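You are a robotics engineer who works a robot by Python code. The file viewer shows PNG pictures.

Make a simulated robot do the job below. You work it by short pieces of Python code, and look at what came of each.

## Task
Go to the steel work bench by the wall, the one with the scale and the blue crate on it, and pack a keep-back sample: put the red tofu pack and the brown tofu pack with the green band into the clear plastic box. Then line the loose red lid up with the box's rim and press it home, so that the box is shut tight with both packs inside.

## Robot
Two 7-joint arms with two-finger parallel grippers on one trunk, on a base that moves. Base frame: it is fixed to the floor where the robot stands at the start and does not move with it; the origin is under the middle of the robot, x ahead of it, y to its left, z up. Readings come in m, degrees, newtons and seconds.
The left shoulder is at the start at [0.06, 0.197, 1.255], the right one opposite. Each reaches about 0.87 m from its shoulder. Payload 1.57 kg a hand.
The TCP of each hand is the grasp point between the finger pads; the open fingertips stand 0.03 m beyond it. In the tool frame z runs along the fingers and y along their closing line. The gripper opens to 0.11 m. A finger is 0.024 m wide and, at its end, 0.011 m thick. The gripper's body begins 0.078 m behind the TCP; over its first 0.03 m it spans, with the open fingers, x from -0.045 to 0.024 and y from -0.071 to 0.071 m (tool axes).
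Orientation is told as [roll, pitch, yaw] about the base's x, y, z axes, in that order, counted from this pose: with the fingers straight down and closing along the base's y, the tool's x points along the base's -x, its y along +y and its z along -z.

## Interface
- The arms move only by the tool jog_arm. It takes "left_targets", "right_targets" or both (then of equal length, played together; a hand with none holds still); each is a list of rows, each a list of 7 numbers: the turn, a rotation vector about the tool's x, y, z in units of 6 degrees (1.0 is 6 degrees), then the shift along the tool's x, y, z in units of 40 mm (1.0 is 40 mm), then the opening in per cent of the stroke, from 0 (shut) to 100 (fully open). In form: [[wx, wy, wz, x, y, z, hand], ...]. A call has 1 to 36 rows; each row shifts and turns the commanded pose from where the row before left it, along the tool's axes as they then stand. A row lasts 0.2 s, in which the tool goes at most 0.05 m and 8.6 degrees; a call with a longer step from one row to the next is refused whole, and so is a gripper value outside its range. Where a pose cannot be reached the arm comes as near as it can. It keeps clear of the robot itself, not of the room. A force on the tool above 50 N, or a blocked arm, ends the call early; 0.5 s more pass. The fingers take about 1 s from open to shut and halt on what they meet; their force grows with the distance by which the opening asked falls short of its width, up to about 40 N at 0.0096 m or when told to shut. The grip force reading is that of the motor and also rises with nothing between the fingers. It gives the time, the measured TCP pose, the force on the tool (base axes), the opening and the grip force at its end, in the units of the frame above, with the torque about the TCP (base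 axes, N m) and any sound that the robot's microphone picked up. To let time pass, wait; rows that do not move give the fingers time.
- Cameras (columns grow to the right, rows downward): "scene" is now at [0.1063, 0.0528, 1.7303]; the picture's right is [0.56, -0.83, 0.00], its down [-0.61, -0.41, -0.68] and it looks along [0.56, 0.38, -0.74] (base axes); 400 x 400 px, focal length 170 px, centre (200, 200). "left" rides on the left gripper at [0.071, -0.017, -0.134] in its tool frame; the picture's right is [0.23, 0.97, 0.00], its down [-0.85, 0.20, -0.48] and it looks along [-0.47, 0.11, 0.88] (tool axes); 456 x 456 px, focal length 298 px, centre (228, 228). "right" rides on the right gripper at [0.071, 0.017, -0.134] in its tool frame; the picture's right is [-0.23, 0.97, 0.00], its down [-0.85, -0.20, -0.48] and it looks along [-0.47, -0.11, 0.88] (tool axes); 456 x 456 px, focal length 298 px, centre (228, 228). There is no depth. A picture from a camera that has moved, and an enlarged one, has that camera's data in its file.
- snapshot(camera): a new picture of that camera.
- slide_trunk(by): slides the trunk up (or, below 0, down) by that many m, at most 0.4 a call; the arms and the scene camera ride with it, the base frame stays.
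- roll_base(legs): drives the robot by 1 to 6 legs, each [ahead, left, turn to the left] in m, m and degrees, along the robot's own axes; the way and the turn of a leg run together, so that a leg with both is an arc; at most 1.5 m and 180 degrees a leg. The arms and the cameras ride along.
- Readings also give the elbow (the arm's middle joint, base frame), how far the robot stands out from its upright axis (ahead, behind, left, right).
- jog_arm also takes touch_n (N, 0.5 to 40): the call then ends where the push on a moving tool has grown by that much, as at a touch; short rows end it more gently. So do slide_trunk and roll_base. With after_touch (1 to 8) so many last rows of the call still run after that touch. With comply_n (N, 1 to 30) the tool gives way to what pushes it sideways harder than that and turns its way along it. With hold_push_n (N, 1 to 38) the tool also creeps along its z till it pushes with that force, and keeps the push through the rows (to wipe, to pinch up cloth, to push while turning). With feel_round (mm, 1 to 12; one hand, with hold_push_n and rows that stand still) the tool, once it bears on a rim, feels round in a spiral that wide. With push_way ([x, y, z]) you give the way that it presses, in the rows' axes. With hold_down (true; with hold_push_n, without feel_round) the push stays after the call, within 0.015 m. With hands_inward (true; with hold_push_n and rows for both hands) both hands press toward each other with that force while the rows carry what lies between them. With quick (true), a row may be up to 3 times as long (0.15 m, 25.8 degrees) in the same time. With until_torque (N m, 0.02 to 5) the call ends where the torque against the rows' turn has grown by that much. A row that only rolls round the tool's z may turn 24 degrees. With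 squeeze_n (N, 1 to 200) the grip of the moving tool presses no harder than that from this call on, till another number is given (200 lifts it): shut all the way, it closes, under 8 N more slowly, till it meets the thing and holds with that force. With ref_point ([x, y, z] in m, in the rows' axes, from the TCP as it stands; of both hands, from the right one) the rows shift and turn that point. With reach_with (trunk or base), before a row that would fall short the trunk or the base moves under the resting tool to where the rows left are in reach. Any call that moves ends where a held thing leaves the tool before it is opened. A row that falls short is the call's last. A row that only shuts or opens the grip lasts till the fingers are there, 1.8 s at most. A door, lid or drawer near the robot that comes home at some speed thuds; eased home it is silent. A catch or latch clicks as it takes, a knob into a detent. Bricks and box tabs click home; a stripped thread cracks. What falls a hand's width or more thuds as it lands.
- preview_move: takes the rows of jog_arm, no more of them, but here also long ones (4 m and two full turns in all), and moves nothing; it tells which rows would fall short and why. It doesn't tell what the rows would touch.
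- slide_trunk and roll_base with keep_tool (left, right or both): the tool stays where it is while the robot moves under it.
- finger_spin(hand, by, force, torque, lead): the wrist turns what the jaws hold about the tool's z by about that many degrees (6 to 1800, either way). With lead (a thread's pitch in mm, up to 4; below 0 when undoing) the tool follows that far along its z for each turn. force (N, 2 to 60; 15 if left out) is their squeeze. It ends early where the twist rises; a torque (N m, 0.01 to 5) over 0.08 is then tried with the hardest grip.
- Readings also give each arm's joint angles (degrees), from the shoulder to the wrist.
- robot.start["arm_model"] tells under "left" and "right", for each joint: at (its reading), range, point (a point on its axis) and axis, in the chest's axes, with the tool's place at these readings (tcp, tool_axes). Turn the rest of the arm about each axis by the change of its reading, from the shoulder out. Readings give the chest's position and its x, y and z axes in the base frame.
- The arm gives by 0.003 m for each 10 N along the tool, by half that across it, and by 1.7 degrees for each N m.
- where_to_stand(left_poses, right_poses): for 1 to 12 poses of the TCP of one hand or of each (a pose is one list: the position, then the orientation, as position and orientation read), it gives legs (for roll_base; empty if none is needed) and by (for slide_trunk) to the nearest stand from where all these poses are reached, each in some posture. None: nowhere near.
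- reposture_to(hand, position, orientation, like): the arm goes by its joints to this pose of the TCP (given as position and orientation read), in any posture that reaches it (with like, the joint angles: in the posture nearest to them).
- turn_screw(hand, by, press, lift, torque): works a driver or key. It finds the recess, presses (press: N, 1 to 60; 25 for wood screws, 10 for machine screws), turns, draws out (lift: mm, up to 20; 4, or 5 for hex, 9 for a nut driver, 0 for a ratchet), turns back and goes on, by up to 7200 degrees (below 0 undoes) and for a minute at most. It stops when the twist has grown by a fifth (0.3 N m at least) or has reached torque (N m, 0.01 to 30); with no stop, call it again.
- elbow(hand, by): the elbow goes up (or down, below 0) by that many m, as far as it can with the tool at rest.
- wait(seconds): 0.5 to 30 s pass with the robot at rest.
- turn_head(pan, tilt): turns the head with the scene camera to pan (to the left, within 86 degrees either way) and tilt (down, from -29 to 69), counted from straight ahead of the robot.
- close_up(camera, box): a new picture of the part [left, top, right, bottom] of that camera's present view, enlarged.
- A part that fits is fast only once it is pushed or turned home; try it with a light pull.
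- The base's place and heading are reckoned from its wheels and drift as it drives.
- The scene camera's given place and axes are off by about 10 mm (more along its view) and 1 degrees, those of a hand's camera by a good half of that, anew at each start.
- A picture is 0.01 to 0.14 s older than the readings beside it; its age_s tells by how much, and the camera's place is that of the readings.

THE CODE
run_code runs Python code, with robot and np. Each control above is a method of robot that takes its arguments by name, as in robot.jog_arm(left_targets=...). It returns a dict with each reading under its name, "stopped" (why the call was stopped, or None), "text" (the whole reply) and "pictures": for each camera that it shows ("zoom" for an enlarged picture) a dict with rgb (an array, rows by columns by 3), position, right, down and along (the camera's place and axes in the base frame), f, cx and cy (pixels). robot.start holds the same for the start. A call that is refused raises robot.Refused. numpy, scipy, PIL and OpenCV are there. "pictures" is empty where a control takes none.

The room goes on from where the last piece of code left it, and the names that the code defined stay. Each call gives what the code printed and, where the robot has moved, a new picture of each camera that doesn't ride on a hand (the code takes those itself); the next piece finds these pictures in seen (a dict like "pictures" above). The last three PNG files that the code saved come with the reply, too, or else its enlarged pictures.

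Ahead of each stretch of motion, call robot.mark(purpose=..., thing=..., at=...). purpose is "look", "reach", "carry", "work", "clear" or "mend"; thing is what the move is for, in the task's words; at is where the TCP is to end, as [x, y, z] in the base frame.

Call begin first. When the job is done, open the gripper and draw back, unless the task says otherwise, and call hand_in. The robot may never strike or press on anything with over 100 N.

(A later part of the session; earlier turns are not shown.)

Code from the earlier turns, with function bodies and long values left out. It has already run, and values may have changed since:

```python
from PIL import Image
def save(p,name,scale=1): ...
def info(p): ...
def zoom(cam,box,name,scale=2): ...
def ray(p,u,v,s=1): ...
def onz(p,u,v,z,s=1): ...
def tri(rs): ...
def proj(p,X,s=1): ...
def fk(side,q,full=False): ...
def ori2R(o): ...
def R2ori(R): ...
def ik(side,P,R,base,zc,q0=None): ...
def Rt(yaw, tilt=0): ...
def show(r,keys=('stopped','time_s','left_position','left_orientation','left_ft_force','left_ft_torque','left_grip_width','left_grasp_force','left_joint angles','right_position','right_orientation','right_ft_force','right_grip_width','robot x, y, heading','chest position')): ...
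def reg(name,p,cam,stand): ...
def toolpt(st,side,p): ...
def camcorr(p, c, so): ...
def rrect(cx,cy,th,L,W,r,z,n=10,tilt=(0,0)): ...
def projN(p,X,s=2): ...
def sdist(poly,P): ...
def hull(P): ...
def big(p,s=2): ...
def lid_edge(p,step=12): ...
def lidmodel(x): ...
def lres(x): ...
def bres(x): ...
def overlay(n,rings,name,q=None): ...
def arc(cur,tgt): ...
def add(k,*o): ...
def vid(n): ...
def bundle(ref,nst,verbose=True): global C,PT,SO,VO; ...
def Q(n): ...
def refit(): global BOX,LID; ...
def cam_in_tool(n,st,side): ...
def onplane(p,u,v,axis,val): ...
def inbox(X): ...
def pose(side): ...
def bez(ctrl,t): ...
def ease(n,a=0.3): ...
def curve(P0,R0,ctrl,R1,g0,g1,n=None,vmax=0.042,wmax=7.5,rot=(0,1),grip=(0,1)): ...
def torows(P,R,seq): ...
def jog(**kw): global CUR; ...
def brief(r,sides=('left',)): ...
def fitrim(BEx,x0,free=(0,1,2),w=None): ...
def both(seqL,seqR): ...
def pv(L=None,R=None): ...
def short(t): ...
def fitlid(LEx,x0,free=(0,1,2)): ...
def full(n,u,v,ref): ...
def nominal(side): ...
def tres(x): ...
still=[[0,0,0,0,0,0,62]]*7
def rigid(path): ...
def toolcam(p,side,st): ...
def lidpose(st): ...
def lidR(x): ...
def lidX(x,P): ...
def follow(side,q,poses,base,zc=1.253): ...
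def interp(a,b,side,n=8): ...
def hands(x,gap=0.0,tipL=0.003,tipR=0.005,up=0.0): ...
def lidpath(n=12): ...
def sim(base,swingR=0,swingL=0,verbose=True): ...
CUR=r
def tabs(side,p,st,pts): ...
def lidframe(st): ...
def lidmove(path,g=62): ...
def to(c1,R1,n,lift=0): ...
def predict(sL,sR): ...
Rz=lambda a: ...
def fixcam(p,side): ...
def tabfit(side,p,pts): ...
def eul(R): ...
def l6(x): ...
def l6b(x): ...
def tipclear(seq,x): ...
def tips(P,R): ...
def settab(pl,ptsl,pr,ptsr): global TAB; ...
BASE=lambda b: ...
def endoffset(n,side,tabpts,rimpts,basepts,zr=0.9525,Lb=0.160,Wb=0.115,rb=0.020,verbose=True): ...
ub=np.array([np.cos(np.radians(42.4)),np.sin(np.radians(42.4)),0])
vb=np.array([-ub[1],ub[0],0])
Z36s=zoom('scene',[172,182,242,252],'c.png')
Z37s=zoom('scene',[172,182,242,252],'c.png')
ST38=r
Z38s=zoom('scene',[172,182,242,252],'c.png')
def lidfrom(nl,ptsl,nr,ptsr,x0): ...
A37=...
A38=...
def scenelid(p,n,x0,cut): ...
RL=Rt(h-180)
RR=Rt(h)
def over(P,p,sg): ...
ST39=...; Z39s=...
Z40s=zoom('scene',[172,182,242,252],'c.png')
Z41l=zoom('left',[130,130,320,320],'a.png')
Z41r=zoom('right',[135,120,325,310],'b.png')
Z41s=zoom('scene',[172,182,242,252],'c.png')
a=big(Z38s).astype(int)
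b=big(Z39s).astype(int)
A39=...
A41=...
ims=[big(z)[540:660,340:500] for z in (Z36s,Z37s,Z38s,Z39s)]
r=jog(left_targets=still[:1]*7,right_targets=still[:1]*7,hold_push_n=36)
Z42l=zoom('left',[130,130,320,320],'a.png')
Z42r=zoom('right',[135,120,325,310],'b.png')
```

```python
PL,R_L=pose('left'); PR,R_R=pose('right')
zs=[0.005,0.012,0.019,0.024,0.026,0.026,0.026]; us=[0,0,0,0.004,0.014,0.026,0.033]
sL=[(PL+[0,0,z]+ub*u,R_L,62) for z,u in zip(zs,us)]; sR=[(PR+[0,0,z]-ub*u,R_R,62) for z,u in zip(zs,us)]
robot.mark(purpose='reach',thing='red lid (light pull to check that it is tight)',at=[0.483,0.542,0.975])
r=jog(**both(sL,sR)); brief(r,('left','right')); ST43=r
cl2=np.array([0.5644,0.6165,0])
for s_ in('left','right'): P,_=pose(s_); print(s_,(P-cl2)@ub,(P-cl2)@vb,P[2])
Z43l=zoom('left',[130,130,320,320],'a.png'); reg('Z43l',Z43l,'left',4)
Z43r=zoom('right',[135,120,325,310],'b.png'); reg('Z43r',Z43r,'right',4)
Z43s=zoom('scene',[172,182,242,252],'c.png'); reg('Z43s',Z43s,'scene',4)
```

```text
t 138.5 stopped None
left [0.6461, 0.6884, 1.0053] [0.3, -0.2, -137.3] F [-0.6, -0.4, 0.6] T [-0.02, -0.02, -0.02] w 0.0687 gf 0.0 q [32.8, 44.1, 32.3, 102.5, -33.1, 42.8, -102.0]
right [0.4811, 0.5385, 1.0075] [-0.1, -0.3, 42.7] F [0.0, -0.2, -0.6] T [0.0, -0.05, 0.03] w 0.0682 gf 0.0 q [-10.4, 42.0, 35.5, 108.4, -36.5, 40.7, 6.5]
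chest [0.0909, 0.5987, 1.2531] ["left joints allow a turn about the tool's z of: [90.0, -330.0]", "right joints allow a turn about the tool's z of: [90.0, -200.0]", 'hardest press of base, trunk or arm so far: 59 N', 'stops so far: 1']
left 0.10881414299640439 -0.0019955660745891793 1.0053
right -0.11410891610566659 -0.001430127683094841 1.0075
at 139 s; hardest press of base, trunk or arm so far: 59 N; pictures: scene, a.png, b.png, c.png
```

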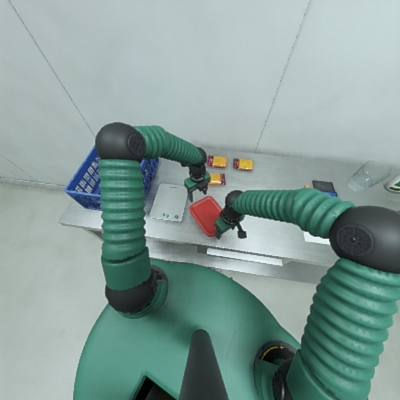

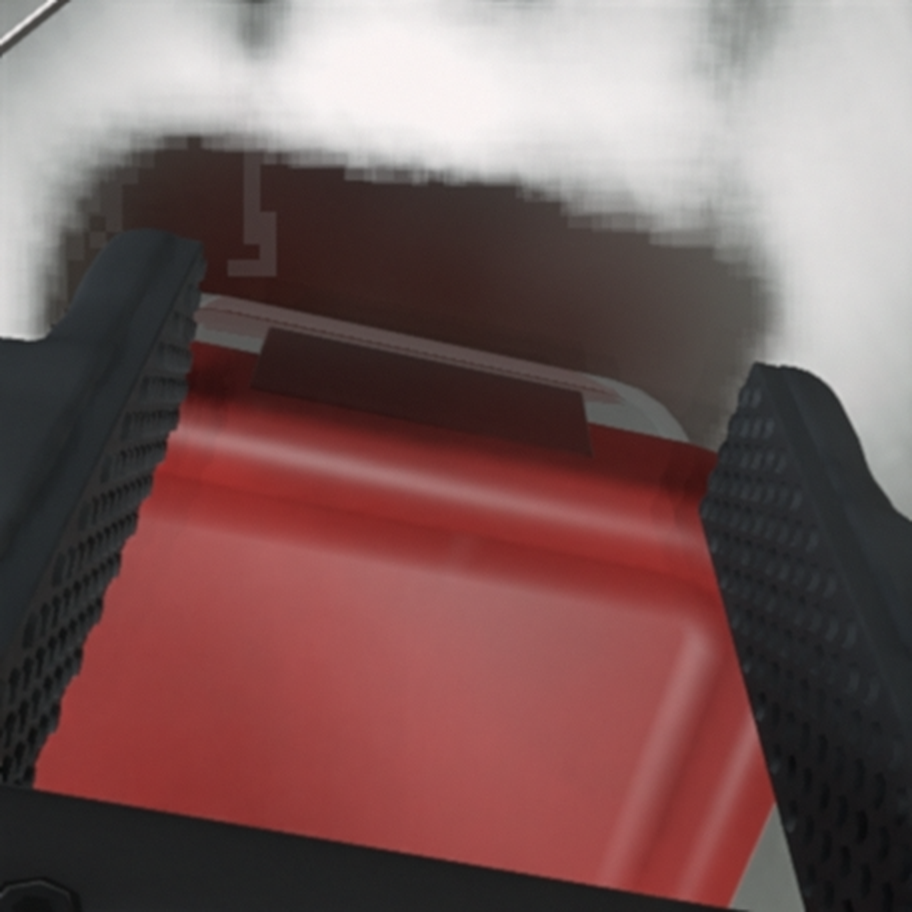

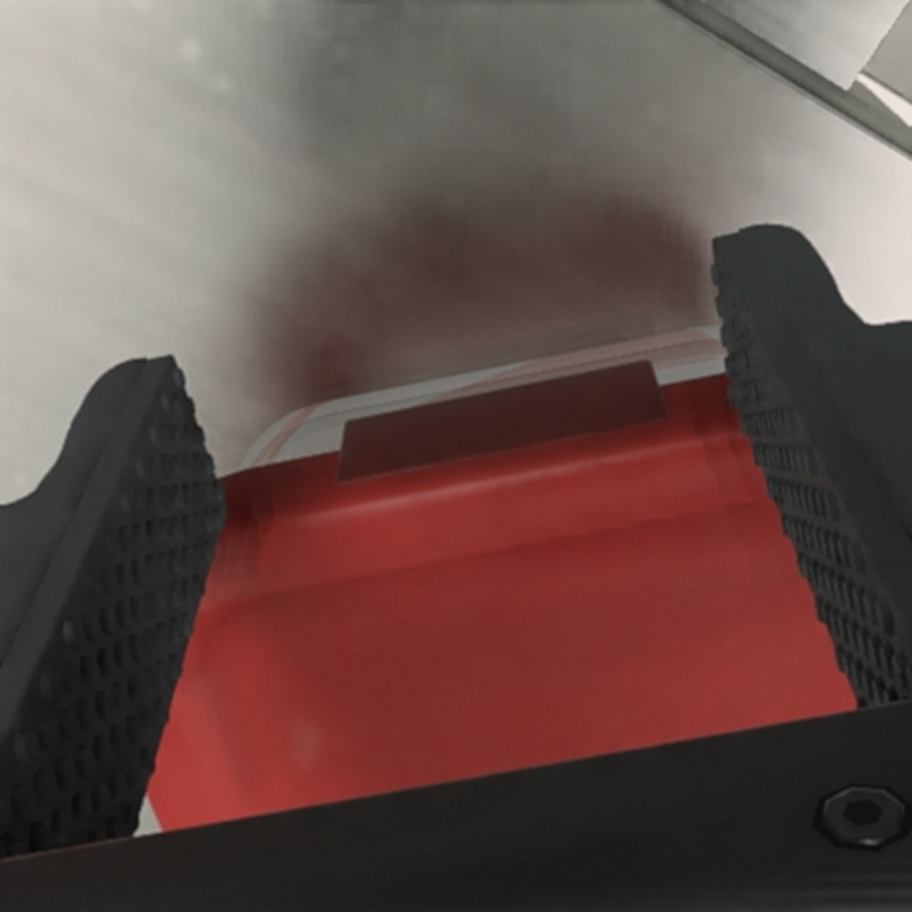

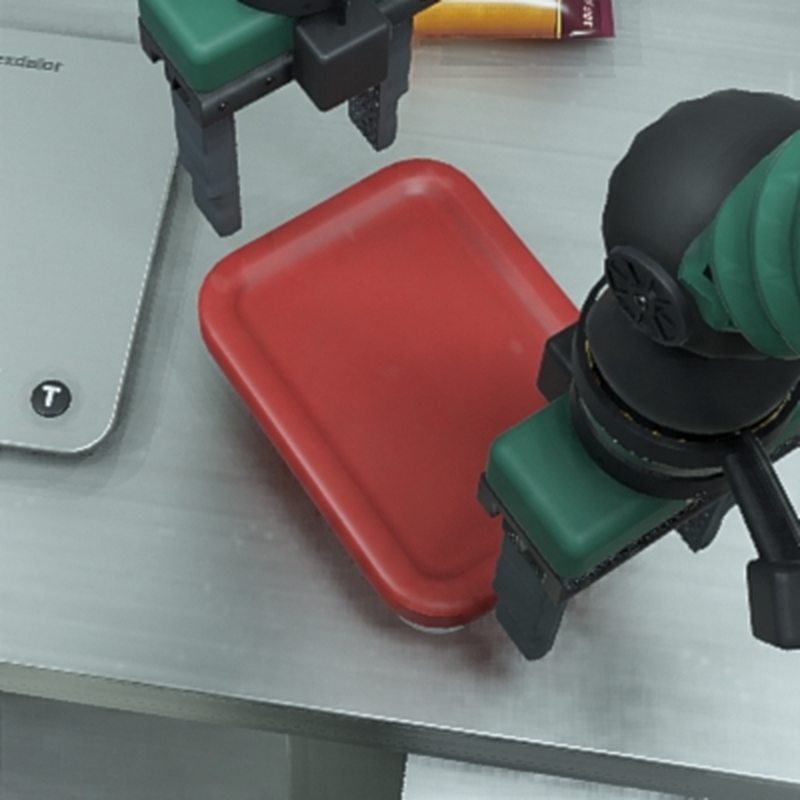

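```python
PL,R_L=pose('left'); PR,R_R=pose('right')
pL=cl2+0.1105*ub+[0,0,0.974]; pR=cl2-0.1105*ub+[0,0,0.974]
sL=curve(PL,R_L,[pL+ub*0.002+[0,0,0.026],pL],RL,62,62,n=5); sR=curve(PR,R_R,[pR-ub*0.002+[0,0,0.02],pR],RR,62,62,n=5)
r=jog(**both(sL,sR)); brief(r,('left','right'))
robot.mark(purpose='work',thing='red lid (light pull to check that it is tight)',at=[0.485,0.544,0.980])
if r['stopped'] is None:
    r=jog(left_targets=still[:6],right_targets=still[:6],hold_push_n=13,hands_inward=True); brief(r,('left','right'))
    Z44l=zoom('left',[160,160,290,290],'a.png'); Z44r=zoom('right',[168,140,298,270],'b.png')
    up=[[0,0,0,0,0,-0.0015/0.04,62]]*4+still[:5]
    r=jog(left_targets=up,right_targets=up,hold_push_n=13,hands_inward=True); brief(r,('left','right')); ST45=r
    Z45l=zoom('left',[160,160,290,290],'a.png'); Z45r=zoom('right',[168,140,298,270],'b.png')
    Image.fromarray(np.hstack([big(Z44l)[250:700],big(Z45l)[250:700]])).save('a.png'); Image.fromarray(np.hstack([big(Z44r)[250:700],big(Z45r)[250:700]])).save('b.png')
    Z45s=zoom('scene',[172,182,242,252],'c.png')
```

```text
t 140.0 stopped None
left [0.6447, 0.6919, 0.9754] [-0.3, 0.1, -137.7] F [-0.2, -0.3, 0.4] T [0.03, 0.02, 0.0] w 0.0687 gf 0.1 q [31.0, 47.8, 29.7, 102.0, -35.6, 39.9, -100.9]
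right [0.4831, 0.5417, 0.9723] [0.0, -0.1, 42.2] F [0.5, -0.1, -0.1] T [0.01, -0.02, 0.0] w 0.0682 gf 0.1 q [-13.8, 46.7, 31.9, 107.0, -39.1, 37.5, 9.2]
chest [0.0909, 0.5989, 1.2531] ["left joints allow a turn about the tool's z of: [90.0, -340.0]", "right joints allow a turn about the tool's z of: [80.0, -200.0]", 'hardest press of base, trunk or arm so far: 59 N', 'stops so far: 1']
t 141.3 stopped None
left [0.643, 0.6891, 0.9755] [-0.2, 0.7, -137.7] F [9.8, 7.3, -0.3] T [0.14, -0.13, 0.08] w 0.0688 gf 0.5 q [30.2, 47.1, 29.2, 103.2, -36.0, 38.9, -99.5]
right [0.4857, 0.5449, 0.9729] [-0.1, 0.7, 42.4] F [-9.9, -8.4, 0.7] T [-0.06, 0.08, 0.09] w 0.0683 gf 0.3 q [-14.3, 47.4, 32.0, 105.5, -38.7, 38.9, 8.7]
chest [0.0909, 0.599, 1.2531] ['left_mean force: [8.2, 6.47, -0.04]', 'right_mean force: [-7.84, -6.74, 1.51]', "left joints allow a turn about the tool's z of: [90.0, -340.0]", "right joints allow a turn about the tool's z of: [70.0, -200.0]", 'hardest press of base, trunk or arm so far: 59 N', 'stops so far: 1']
t 143.4 stopped None
left [0.6428, 0.6896, 0.9788] [-0.2, 0.7, -137.7] F [9.6, 7.2, 0.3] T [0.09, -0.13, 0.07] w 0.0688 gf 0.5 q [30.5, 46.4, 29.7, 103.3, -35.6, 39.5, -99.8]
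right [0.4858, 0.545, 0.9772] [-0.1, 0.7, 42.4] F [-9.5, -7.6, -0.1] T [-0.09, 0.04, 0.12] w 0.0683 gf 0.1 q [-14.0, 46.8, 32.4, 105.5, -38.2, 39.6, 8.3]
chest [0.091, 0.5989, 1.2531] ['left_mean force: [9.97, 8.07, -0.23]', 'right_mean force: [-9.83, -7.99, -0.16]', "left joints allow a turn about the tool's z of: [90.0, -340.0]", "right joints allow a turn about the tool's z of: [70.0, -200.0]", 'heard: pop', 'hardest press of base, trunk or arm so far: 59 N', 'stops so far: 1']
at 143 s; hardest press of base, trunk or arm so far: 59 N; pictures: scene, a.png, b.png, c.png
```

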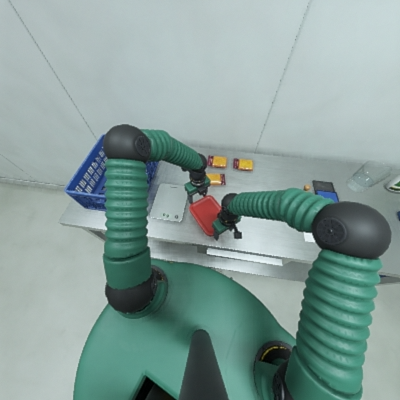

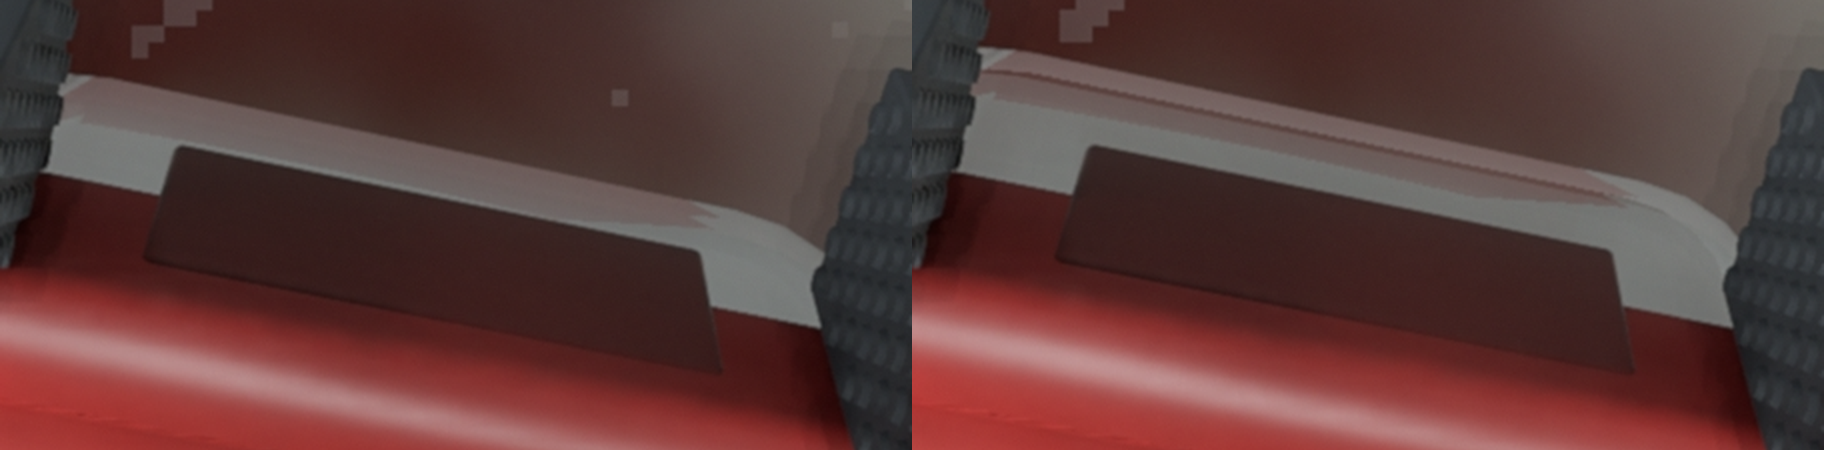

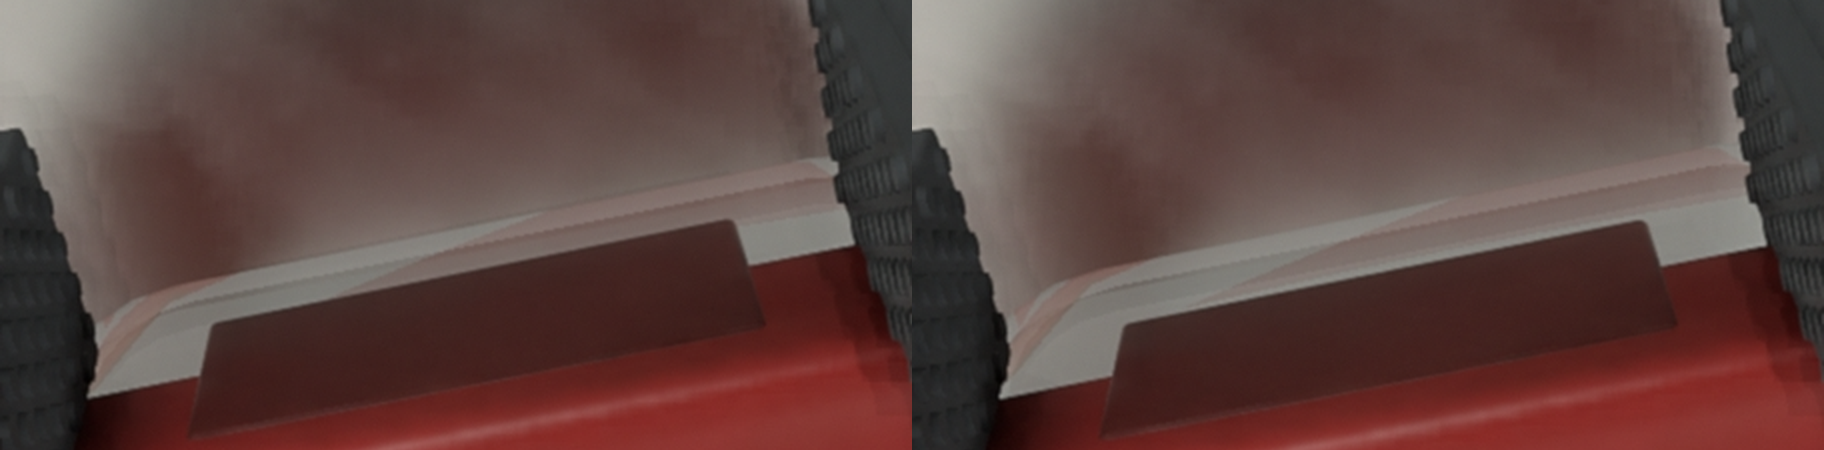

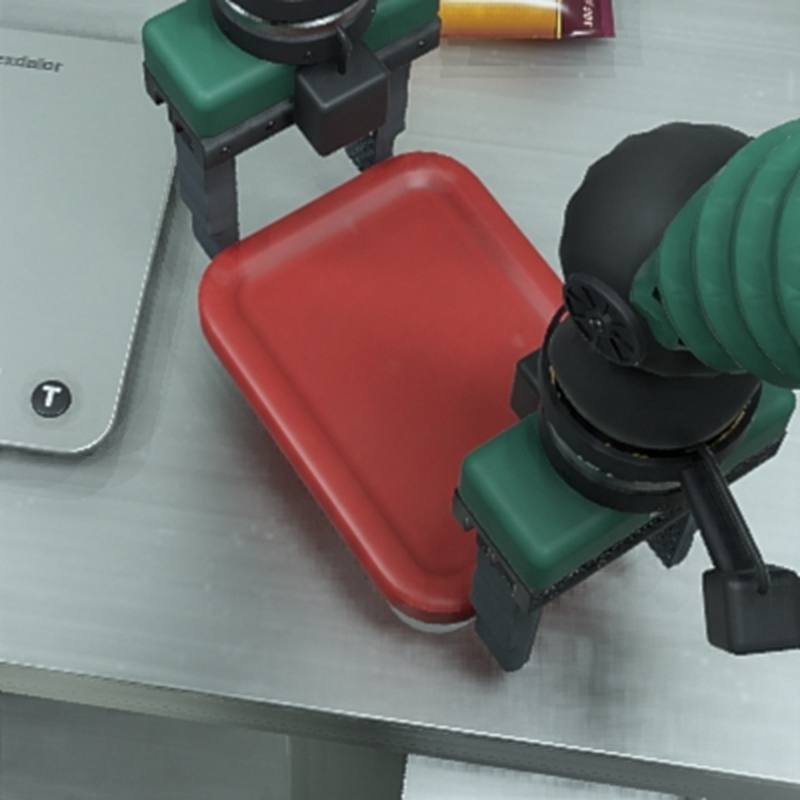

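```python
import inspect
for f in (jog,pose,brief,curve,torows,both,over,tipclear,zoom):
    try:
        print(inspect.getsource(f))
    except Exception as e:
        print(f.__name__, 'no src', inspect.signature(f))
print(CUR['text'])
```

```text
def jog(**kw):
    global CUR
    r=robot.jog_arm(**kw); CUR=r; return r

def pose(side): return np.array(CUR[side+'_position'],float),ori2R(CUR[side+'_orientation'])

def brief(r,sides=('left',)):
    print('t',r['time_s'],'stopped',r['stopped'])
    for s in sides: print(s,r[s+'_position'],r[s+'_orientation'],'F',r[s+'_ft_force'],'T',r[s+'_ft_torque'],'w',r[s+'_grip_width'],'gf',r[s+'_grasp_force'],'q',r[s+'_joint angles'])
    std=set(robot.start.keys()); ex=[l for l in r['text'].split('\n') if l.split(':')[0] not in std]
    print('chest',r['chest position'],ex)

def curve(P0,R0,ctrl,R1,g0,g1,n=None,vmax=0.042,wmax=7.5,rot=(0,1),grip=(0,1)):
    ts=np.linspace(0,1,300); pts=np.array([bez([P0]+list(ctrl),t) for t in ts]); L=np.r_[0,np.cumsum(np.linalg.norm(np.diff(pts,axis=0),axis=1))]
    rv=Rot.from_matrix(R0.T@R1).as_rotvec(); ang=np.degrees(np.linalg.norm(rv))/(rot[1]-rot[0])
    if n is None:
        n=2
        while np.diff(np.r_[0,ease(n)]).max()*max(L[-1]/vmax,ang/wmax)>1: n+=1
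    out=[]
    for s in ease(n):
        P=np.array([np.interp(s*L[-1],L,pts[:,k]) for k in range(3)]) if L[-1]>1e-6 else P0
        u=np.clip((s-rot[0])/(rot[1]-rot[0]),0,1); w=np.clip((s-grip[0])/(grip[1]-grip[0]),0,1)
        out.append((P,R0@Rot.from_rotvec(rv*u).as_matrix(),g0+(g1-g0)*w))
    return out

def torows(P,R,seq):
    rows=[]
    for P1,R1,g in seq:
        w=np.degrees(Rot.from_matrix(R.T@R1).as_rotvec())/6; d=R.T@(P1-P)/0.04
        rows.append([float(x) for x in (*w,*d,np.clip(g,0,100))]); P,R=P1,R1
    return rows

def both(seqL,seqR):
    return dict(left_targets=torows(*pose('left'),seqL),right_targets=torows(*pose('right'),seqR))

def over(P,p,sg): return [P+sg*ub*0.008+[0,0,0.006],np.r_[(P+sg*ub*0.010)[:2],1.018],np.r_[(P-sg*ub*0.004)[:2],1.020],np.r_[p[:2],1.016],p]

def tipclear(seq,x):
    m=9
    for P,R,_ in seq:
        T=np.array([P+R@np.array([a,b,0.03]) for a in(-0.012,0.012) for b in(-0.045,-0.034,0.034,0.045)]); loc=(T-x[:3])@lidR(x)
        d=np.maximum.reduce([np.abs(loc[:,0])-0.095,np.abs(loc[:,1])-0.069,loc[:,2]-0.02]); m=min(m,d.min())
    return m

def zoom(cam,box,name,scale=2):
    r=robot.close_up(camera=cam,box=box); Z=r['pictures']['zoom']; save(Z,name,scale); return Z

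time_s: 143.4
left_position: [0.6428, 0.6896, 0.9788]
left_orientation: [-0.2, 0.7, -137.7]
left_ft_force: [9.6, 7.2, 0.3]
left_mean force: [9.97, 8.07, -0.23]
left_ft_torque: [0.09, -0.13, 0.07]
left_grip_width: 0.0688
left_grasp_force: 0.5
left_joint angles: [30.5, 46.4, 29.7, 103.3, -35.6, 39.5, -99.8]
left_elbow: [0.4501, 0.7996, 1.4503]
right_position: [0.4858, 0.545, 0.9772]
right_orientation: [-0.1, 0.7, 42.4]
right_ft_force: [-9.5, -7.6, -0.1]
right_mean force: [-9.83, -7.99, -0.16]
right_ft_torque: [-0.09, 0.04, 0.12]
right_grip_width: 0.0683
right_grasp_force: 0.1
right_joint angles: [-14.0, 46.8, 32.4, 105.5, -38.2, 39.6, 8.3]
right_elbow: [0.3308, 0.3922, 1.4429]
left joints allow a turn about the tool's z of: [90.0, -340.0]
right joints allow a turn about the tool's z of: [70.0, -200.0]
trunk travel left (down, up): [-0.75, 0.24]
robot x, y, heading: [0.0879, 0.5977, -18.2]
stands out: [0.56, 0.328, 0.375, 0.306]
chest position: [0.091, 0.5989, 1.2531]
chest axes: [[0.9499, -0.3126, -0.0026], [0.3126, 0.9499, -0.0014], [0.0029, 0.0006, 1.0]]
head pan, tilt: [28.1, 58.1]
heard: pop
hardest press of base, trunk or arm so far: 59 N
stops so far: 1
at 143 s; hardest press of base, trunk or arm so far: 59 N; pictures: none, as the robot has not moved
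```

```python
Zs=zoom('scene',[172,182,242,252],'s_a')
Zl=zoom('left',[160,160,290,290],'l_a')
Zr=zoom('right',[168,140,298,270],'r_a')
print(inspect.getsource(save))
```

```text
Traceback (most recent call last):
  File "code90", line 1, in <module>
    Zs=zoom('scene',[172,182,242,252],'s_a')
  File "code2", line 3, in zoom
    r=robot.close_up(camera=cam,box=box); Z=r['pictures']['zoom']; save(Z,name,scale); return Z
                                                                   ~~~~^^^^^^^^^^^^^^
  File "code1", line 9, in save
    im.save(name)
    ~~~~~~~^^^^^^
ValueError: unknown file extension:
at 143 s; hardest press of base, trunk or arm so far: 59 N; pictures: 316_zoom.png
```

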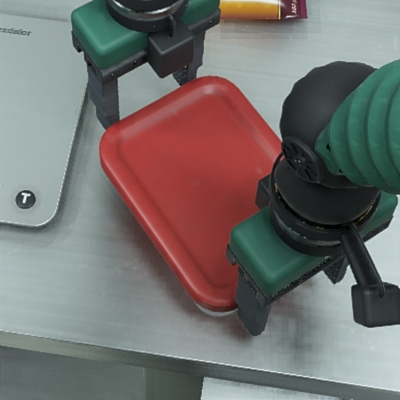

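```python
Zs=zoom('scene',[172,182,242,252],'s_a.png')
Zl=zoom('left',[160,160,290,290],'l_a.png')
Zr=zoom('right',[168,140,298,270],'r_a.png')
```

```text
at 143 s; hardest press of base, trunk or arm so far: 59 N; pictures: s_a.png, l_a.png, r_a.png
```

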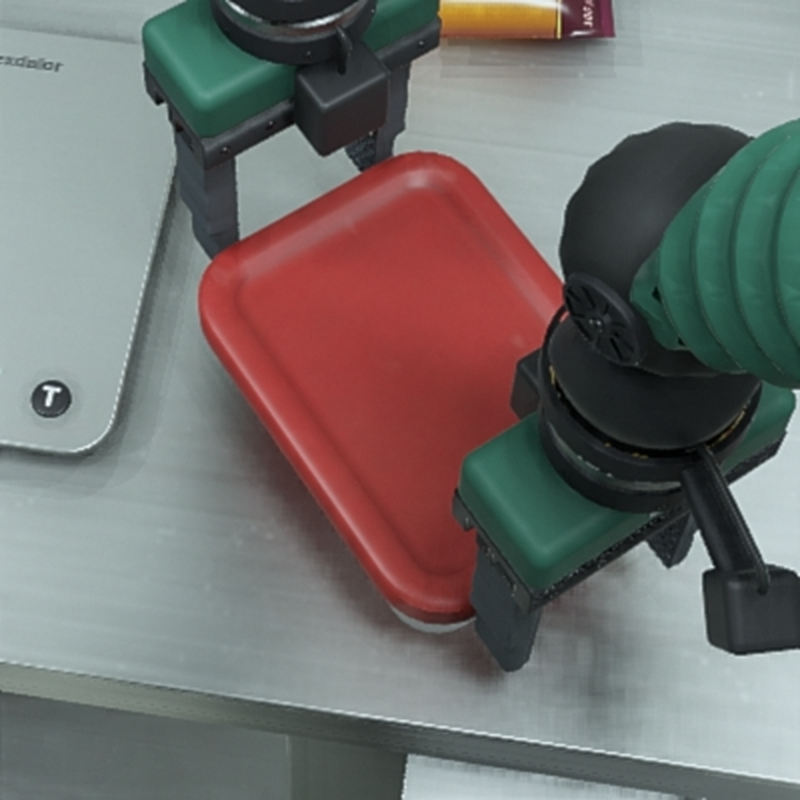

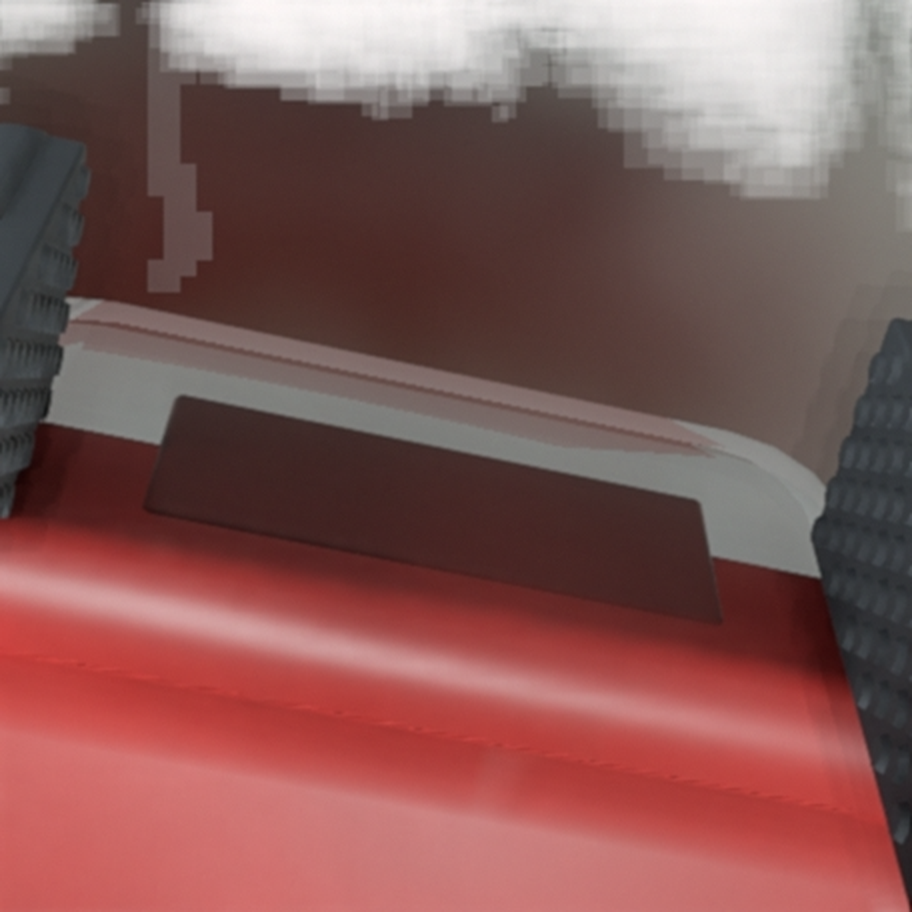

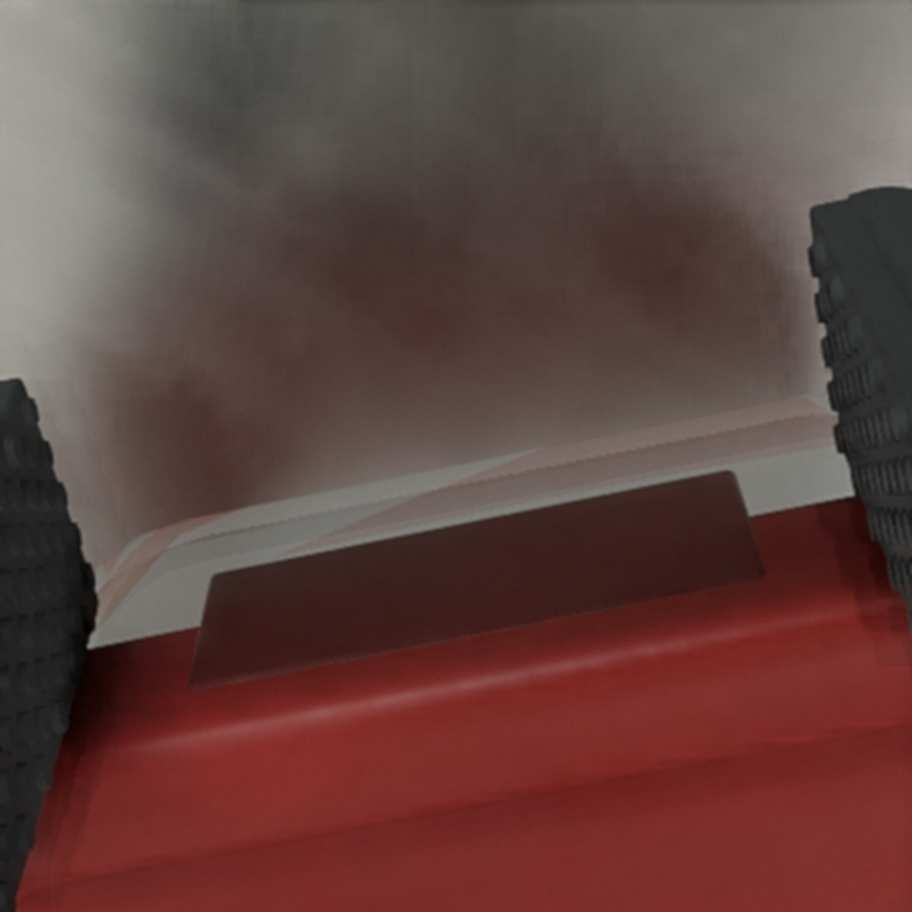

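```python
robot.mark(purpose='mend',thing='red lid',at=[0.6428,0.6896,0.9735])
rows=[[0,0,0,0,0,d/0.04,62] for d in (0.001,0.0015,0.0015,0.0015,0.001,0.0005)]+[[0,0,0,0,0,0,62]]*3
r=jog(left_targets=rows,right_targets=rows,hold_push_n=13,hands_inward=True)
brief(r,('left','right'))
print(r.get('heard'), r.get('left_mean force'), r.get('right_mean force'))
Zl=zoom('left',[160,160,290,290],'l_b.png')
Zr=zoom('right',[168,140,298,270],'r_b.png')
```

```text
t 145.3 stopped None
left [0.6416, 0.6896, 0.9749] [-0.2, 0.6, -137.7] F [9.6, 7.5, 1.2] T [0.13, -0.04, 0.09] w 0.0688 gf 0.3 q [30.2, 47.3, 29.2, 103.1, -36.0, 38.9, -99.6]
right [0.4853, 0.5453, 0.9728] [-0.1, 0.6, 42.4] F [-9.6, -7.5, 5.0] T [-0.03, 0.05, 0.07] w 0.0683 gf 0.4 q [-14.3, 47.4, 31.9, 105.4, -38.6, 38.8, 8.6]
chest [0.0897, 0.597, 1.2534] ['left_mean force: [9.62, 8.14, 0.72]', 'right_mean force: [-10.51, -7.72, 3.94]', "left joints allow a turn about the tool's z of: [90.0, -340.0]", "right joints allow a turn about the tool's z of: [70.0, -200.0]", 'hardest press of base, trunk or arm so far: 59 N', 'stops so far: 1']
None [9.62, 8.14, 0.72] [-10.51, -7.72, 3.94]
at 145 s; hardest press of base, trunk or arm so far: 59 N; pictures: scene, l_b.png, r_b.png
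```

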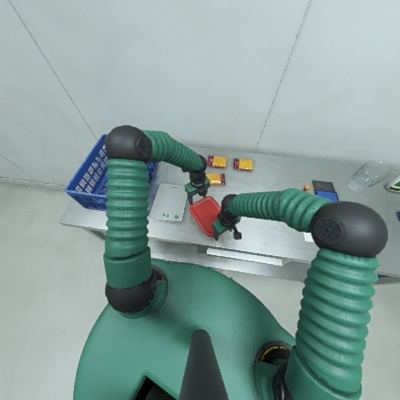

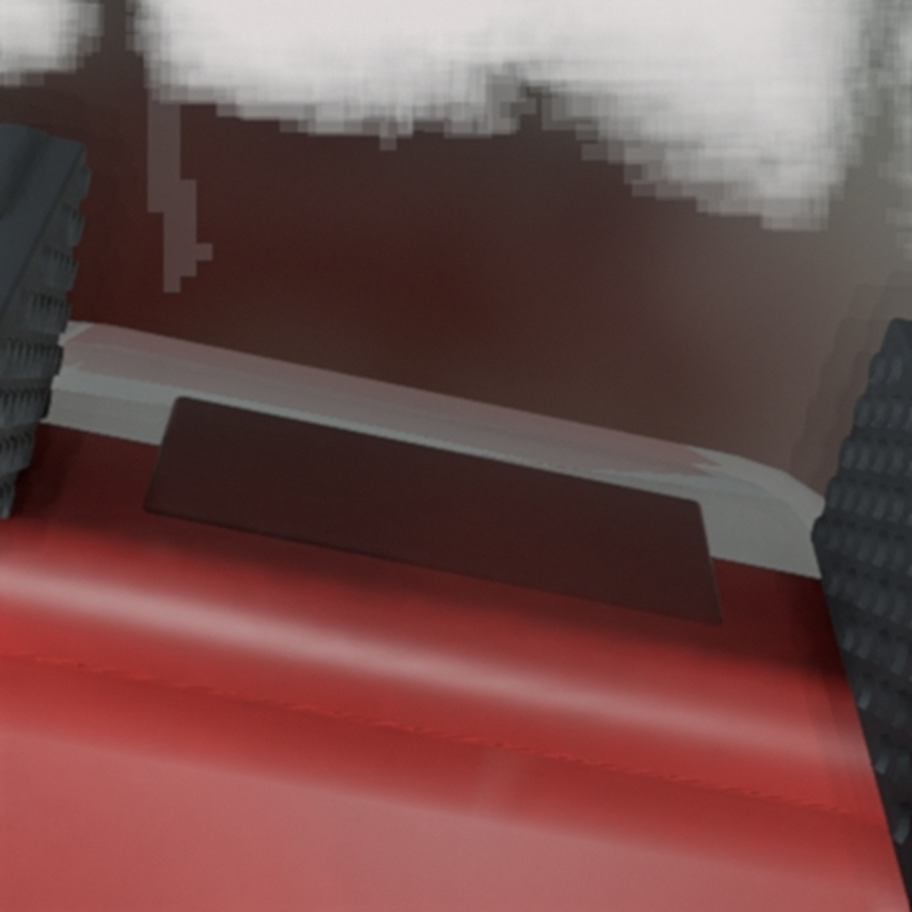

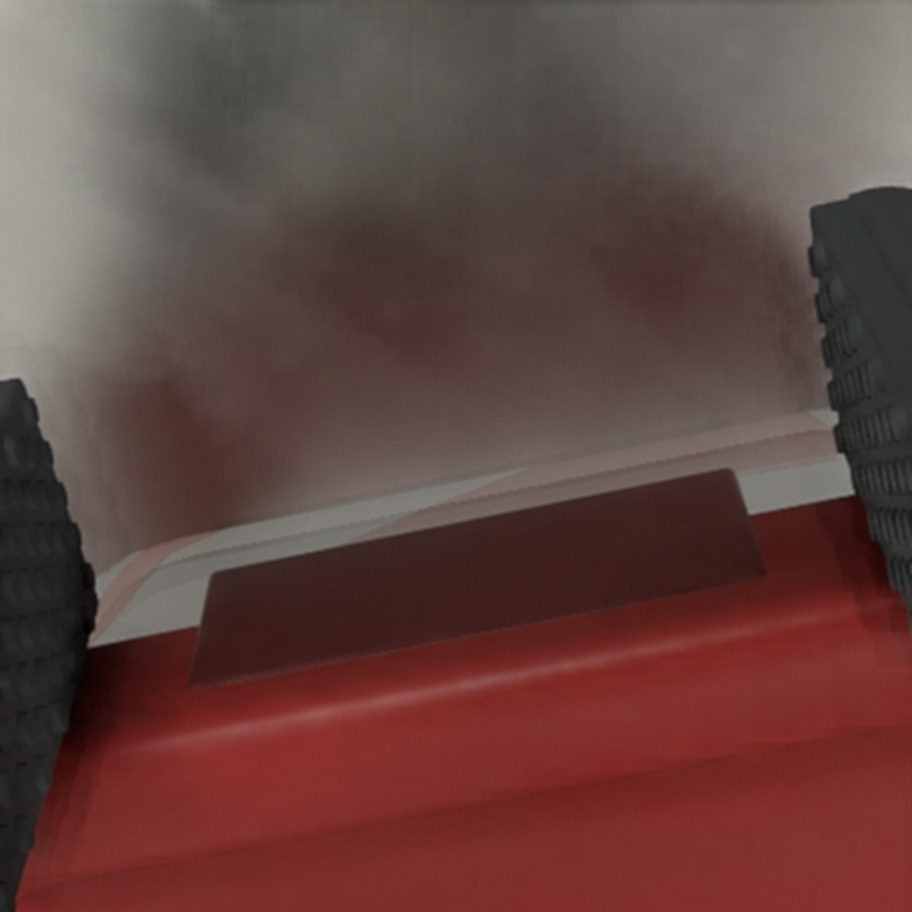

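```python
robot.mark(purpose='work',thing='red lid',at=[0.6416,0.6896,0.973])
rowsL=[[0,0,0,0,0,d/0.04,62] for d in (0.0012,0.0016,0.0012)]+[[0,0,0,0,0,0,62]]*3
rowsR=[[0,0,0,0,0,d/0.04,62] for d in (0.0008,0.0011,0.0008)]+[[0,0,0,0,0,0,62]]*3
r=jog(left_targets=rowsL,right_targets=rowsR,hold_push_n=15,hands_inward=True)
brief(r,('left','right'))
print(r.get('heard'), r.get('left_mean force'), r.get('right_mean force'))
Zl=zoom('left',[160,160,290,290],'l_c.png')
Zr=zoom('right',[168,140,298,270],'r_c.png')
```

```text
t 146.7 stopped None
left [0.6434, 0.6898, 0.9737] [0.1, 0.7, -137.7] F [11.0, 9.4, 8.9] T [0.03, -0.04, 0.01] w 0.0687 gf 0.1 q [30.2, 47.6, 29.1, 102.8, -36.1, 38.7, -99.7]
right [0.486, 0.5456, 0.9725] [-0.1, 0.4, 42.4] F [-11.5, -10.0, 7.8] T [0.01, 0.08, 0.04] w 0.0682 gf 0.0 q [-14.6, 47.8, 31.6, 105.1, -38.7, 38.7, 8.7]
chest [0.0887, 0.5975, 1.2542] ['left_mean force: [11.26, 9.81, 7.99]', 'right_mean force: [-11.42, -10.23, 8.19]', "left joints allow a turn about the tool's z of: [90.0, -340.0]", "right joints allow a turn about the tool's z of: [70.0, -200.0]", 'hardest press of base, trunk or arm so far: 59 N', 'stops so far: 1']
None [11.26, 9.81, 7.99] [-11.42, -10.23, 8.19]
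at 147 s; hardest press of base, trunk or arm so far: 59 N; pictures: scene, l_c.png, r_c.png
```

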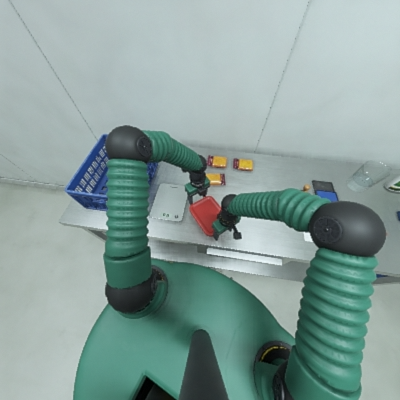

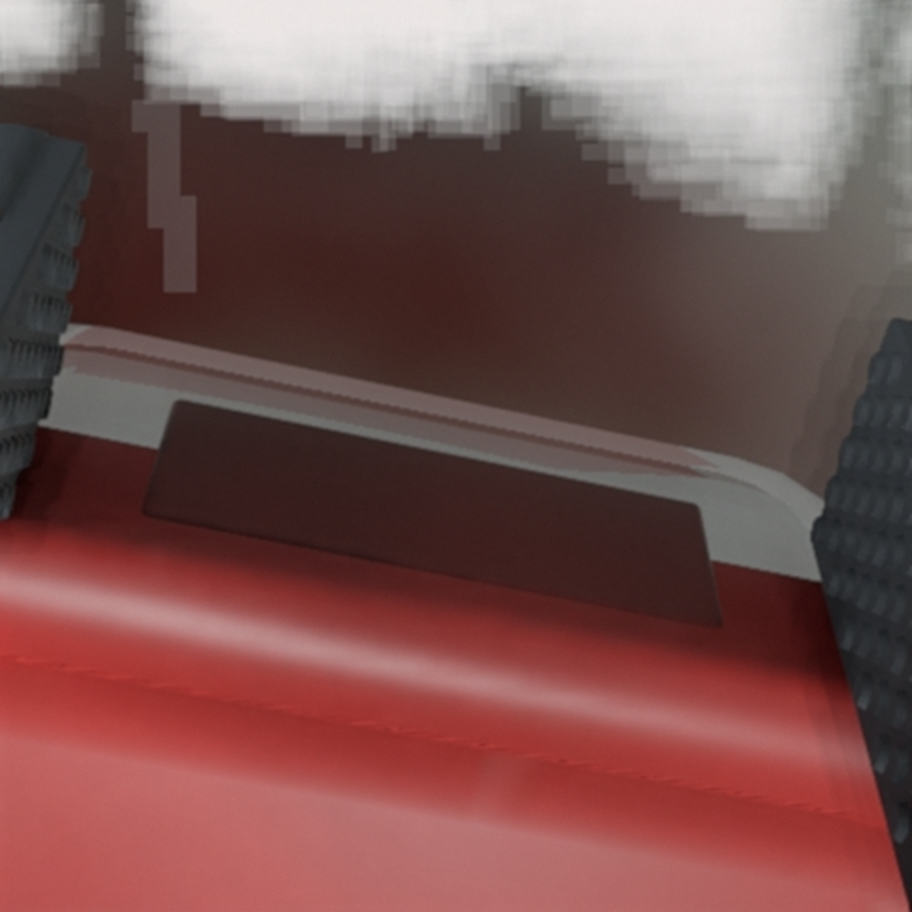

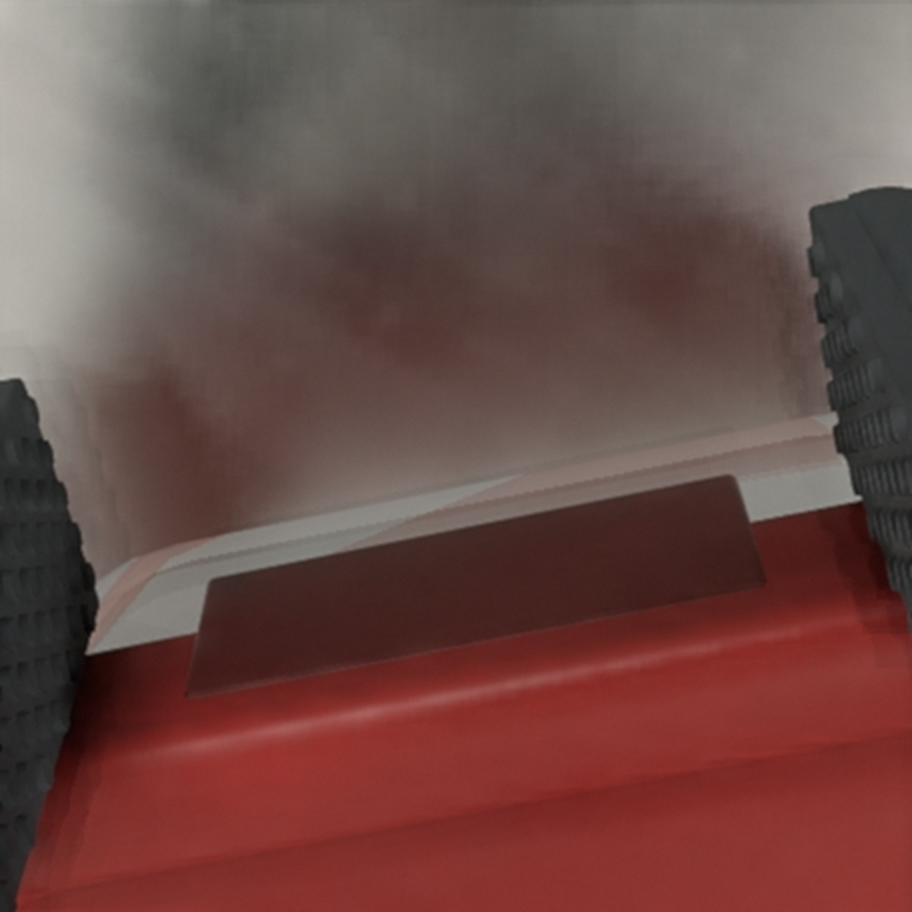

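```python
res=[]
for k,v in list(globals().items()):
    if isinstance(v,dict) and 'text' in v and 'time_s' in v:
        res.append((v['time_s'],k,v.get('heard'),v.get('left_position'),v.get('right_position'),v.get('left_ft_force'),v.get('right_ft_force')))
for x in sorted(res,key=lambda x:x[0])[-12:]: print(x)
import os,glob
print(sorted(glob.glob('*.png'),key=os.path.getmtime)[-40:])
```

```text
(122.2, 'ST35', None, [0.6428, 0.687, 1.0062], [0.484, 0.5461, 1.0197], [11.6, 17.6, 0.6], [-12.7, -17.6, 0.3])
(124.2, 'ST36', None, [0.6427, 0.6875, 0.996], [0.4845, 0.5443, 1.0083], [9.3, 12.9, -0.1], [-9.5, -12.6, -1.4])
(126.8, 'ST37', None, [0.6428, 0.689, 0.9772], [0.4857, 0.5439, 0.9903], [6.7, 10.4, 0.3], [-6.5, -10.5, -0.4])
(127.9, 'ST38', None, [0.6446, 0.6897, 0.9751], [0.4853, 0.545, 0.9882], [0.4, 0.2, -0.4], [-0.6, -0.6, -0.1])
(130.7, 'ST39', 'snap', [0.6224, 0.6679, 1.0022], [0.5061, 0.5603, 1.0011], [0.4, -0.2, 0.1], [0.1, -0.8, -0.8])
(132.0, 'ST40', None, [0.6212, 0.6684, 0.9971], [0.5059, 0.5603, 0.9975], [-0.7, -1.2, 6.4], [-0.2, -0.3, 6.5])
(134.3, 'ST41', None, [0.6207, 0.6682, 0.9969], [0.5054, 0.5604, 0.9974], [0.0, 1.2, 29.0], [3.2, -2.9, 25.0])
(135.9, 'ST42', None, [0.6206, 0.6674, 0.9977], [0.5042, 0.5618, 0.9972], [4.1, 2.2, 34.8], [1.6, -3.3, 36.3])
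(138.5, 'ST43', None, [0.6461, 0.6884, 1.0053], [0.4811, 0.5385, 1.0075], [-0.6, -0.4, 0.6], [0.0, -0.2, -0.6])
(143.4, 'ST45', 'pop', [0.6428, 0.6896, 0.9788], [0.4858, 0.545, 0.9772], [9.6, 7.2, 0.3], [-9.5, -7.6, -0.1])
(146.7, 'r', None, [0.6434, 0.6898, 0.9737], [0.486, 0.5456, 0.9725], [11.0, 9.4, 8.9], [-11.5, -10.0, 7.8])
(146.7, 'CUR', None, [0.6434, 0.6898, 0.9737], [0.486, 0.5456, 0.9725], [11.0, 9.4, 8.9], [-11.5, -10.0, 7.8])
['z0.png', 'l0.png', 'r0.png', 'za.png', 'zb.png', 'zc.png', 'zd.png', 'ze.png', 'zf.png', 'zg.png', 'zh.png', 'zi.png', 'zj.png', 'zk.png', 'zl.png', 's1.png', 'l1.png', 'r1.png', 's2.png', 'a.png', 'b.png', 'c.png', 's_a.png', 'l_a.png', 'r_a.png', 'l_b.png', 'r_b.png', 'l_c.png', 'r_c.png']
at 147 s; hardest press of base, trunk or arm so far: 59 N; pictures: none, as the robot has not moved
```

```python
import linecache
Zs=zoom('scene',[172,182,242,252],'s_c.png')
from PIL import Image, ImageDraw
def crop(Z,b,s=3):
    a=Z['rgb'][b[1]:b[3],b[0]:b[2]]
    return np.array(Image.fromarray(a).resize((a.shape[1]*s,a.shape[0]*s),Image.BICUBIC))
print(Z44l['rgb'].shape, Zs['rgb'].shape)
top=np.hstack([crop(Z,(150,180,430,330),2) for Z in (Z44l,Z45l,Zl)])
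bot=np.hstack([crop(Z,(150,180,430,330),2) for Z in (Z44r,Z45r,Zr)])
Image.fromarray(np.vstack([top,bot])).save('cmp1.png')
names=['Z38s','Z39s','Z40s','Z41s','Z45s','Zs']
ims=[crop(globals()[n],(60,60,300,340),2) for n in names]
Image.fromarray(np.vstack([np.hstack(ims[:3]),np.hstack(ims[3:])])).save('cmp2.png')
for n in names: print(n,np.round(globals()[n]['position'],4))
```

```text
(456, 456, 3) (400, 400, 3)
Z38s [0.196  0.6021 1.714 ]
Z39s [0.196 0.602 1.714]
Z40s [0.1936 0.6013 1.7144]
Z41s [0.1873 0.6011 1.7149]
Z45s [0.1962 0.6022 1.714 ]
Zs [0.1929 0.6017 1.7143]
at 147 s; hardest press of base, trunk or arm so far: 59 N; pictures: s_c.png, cmp1.png, cmp2.png
```

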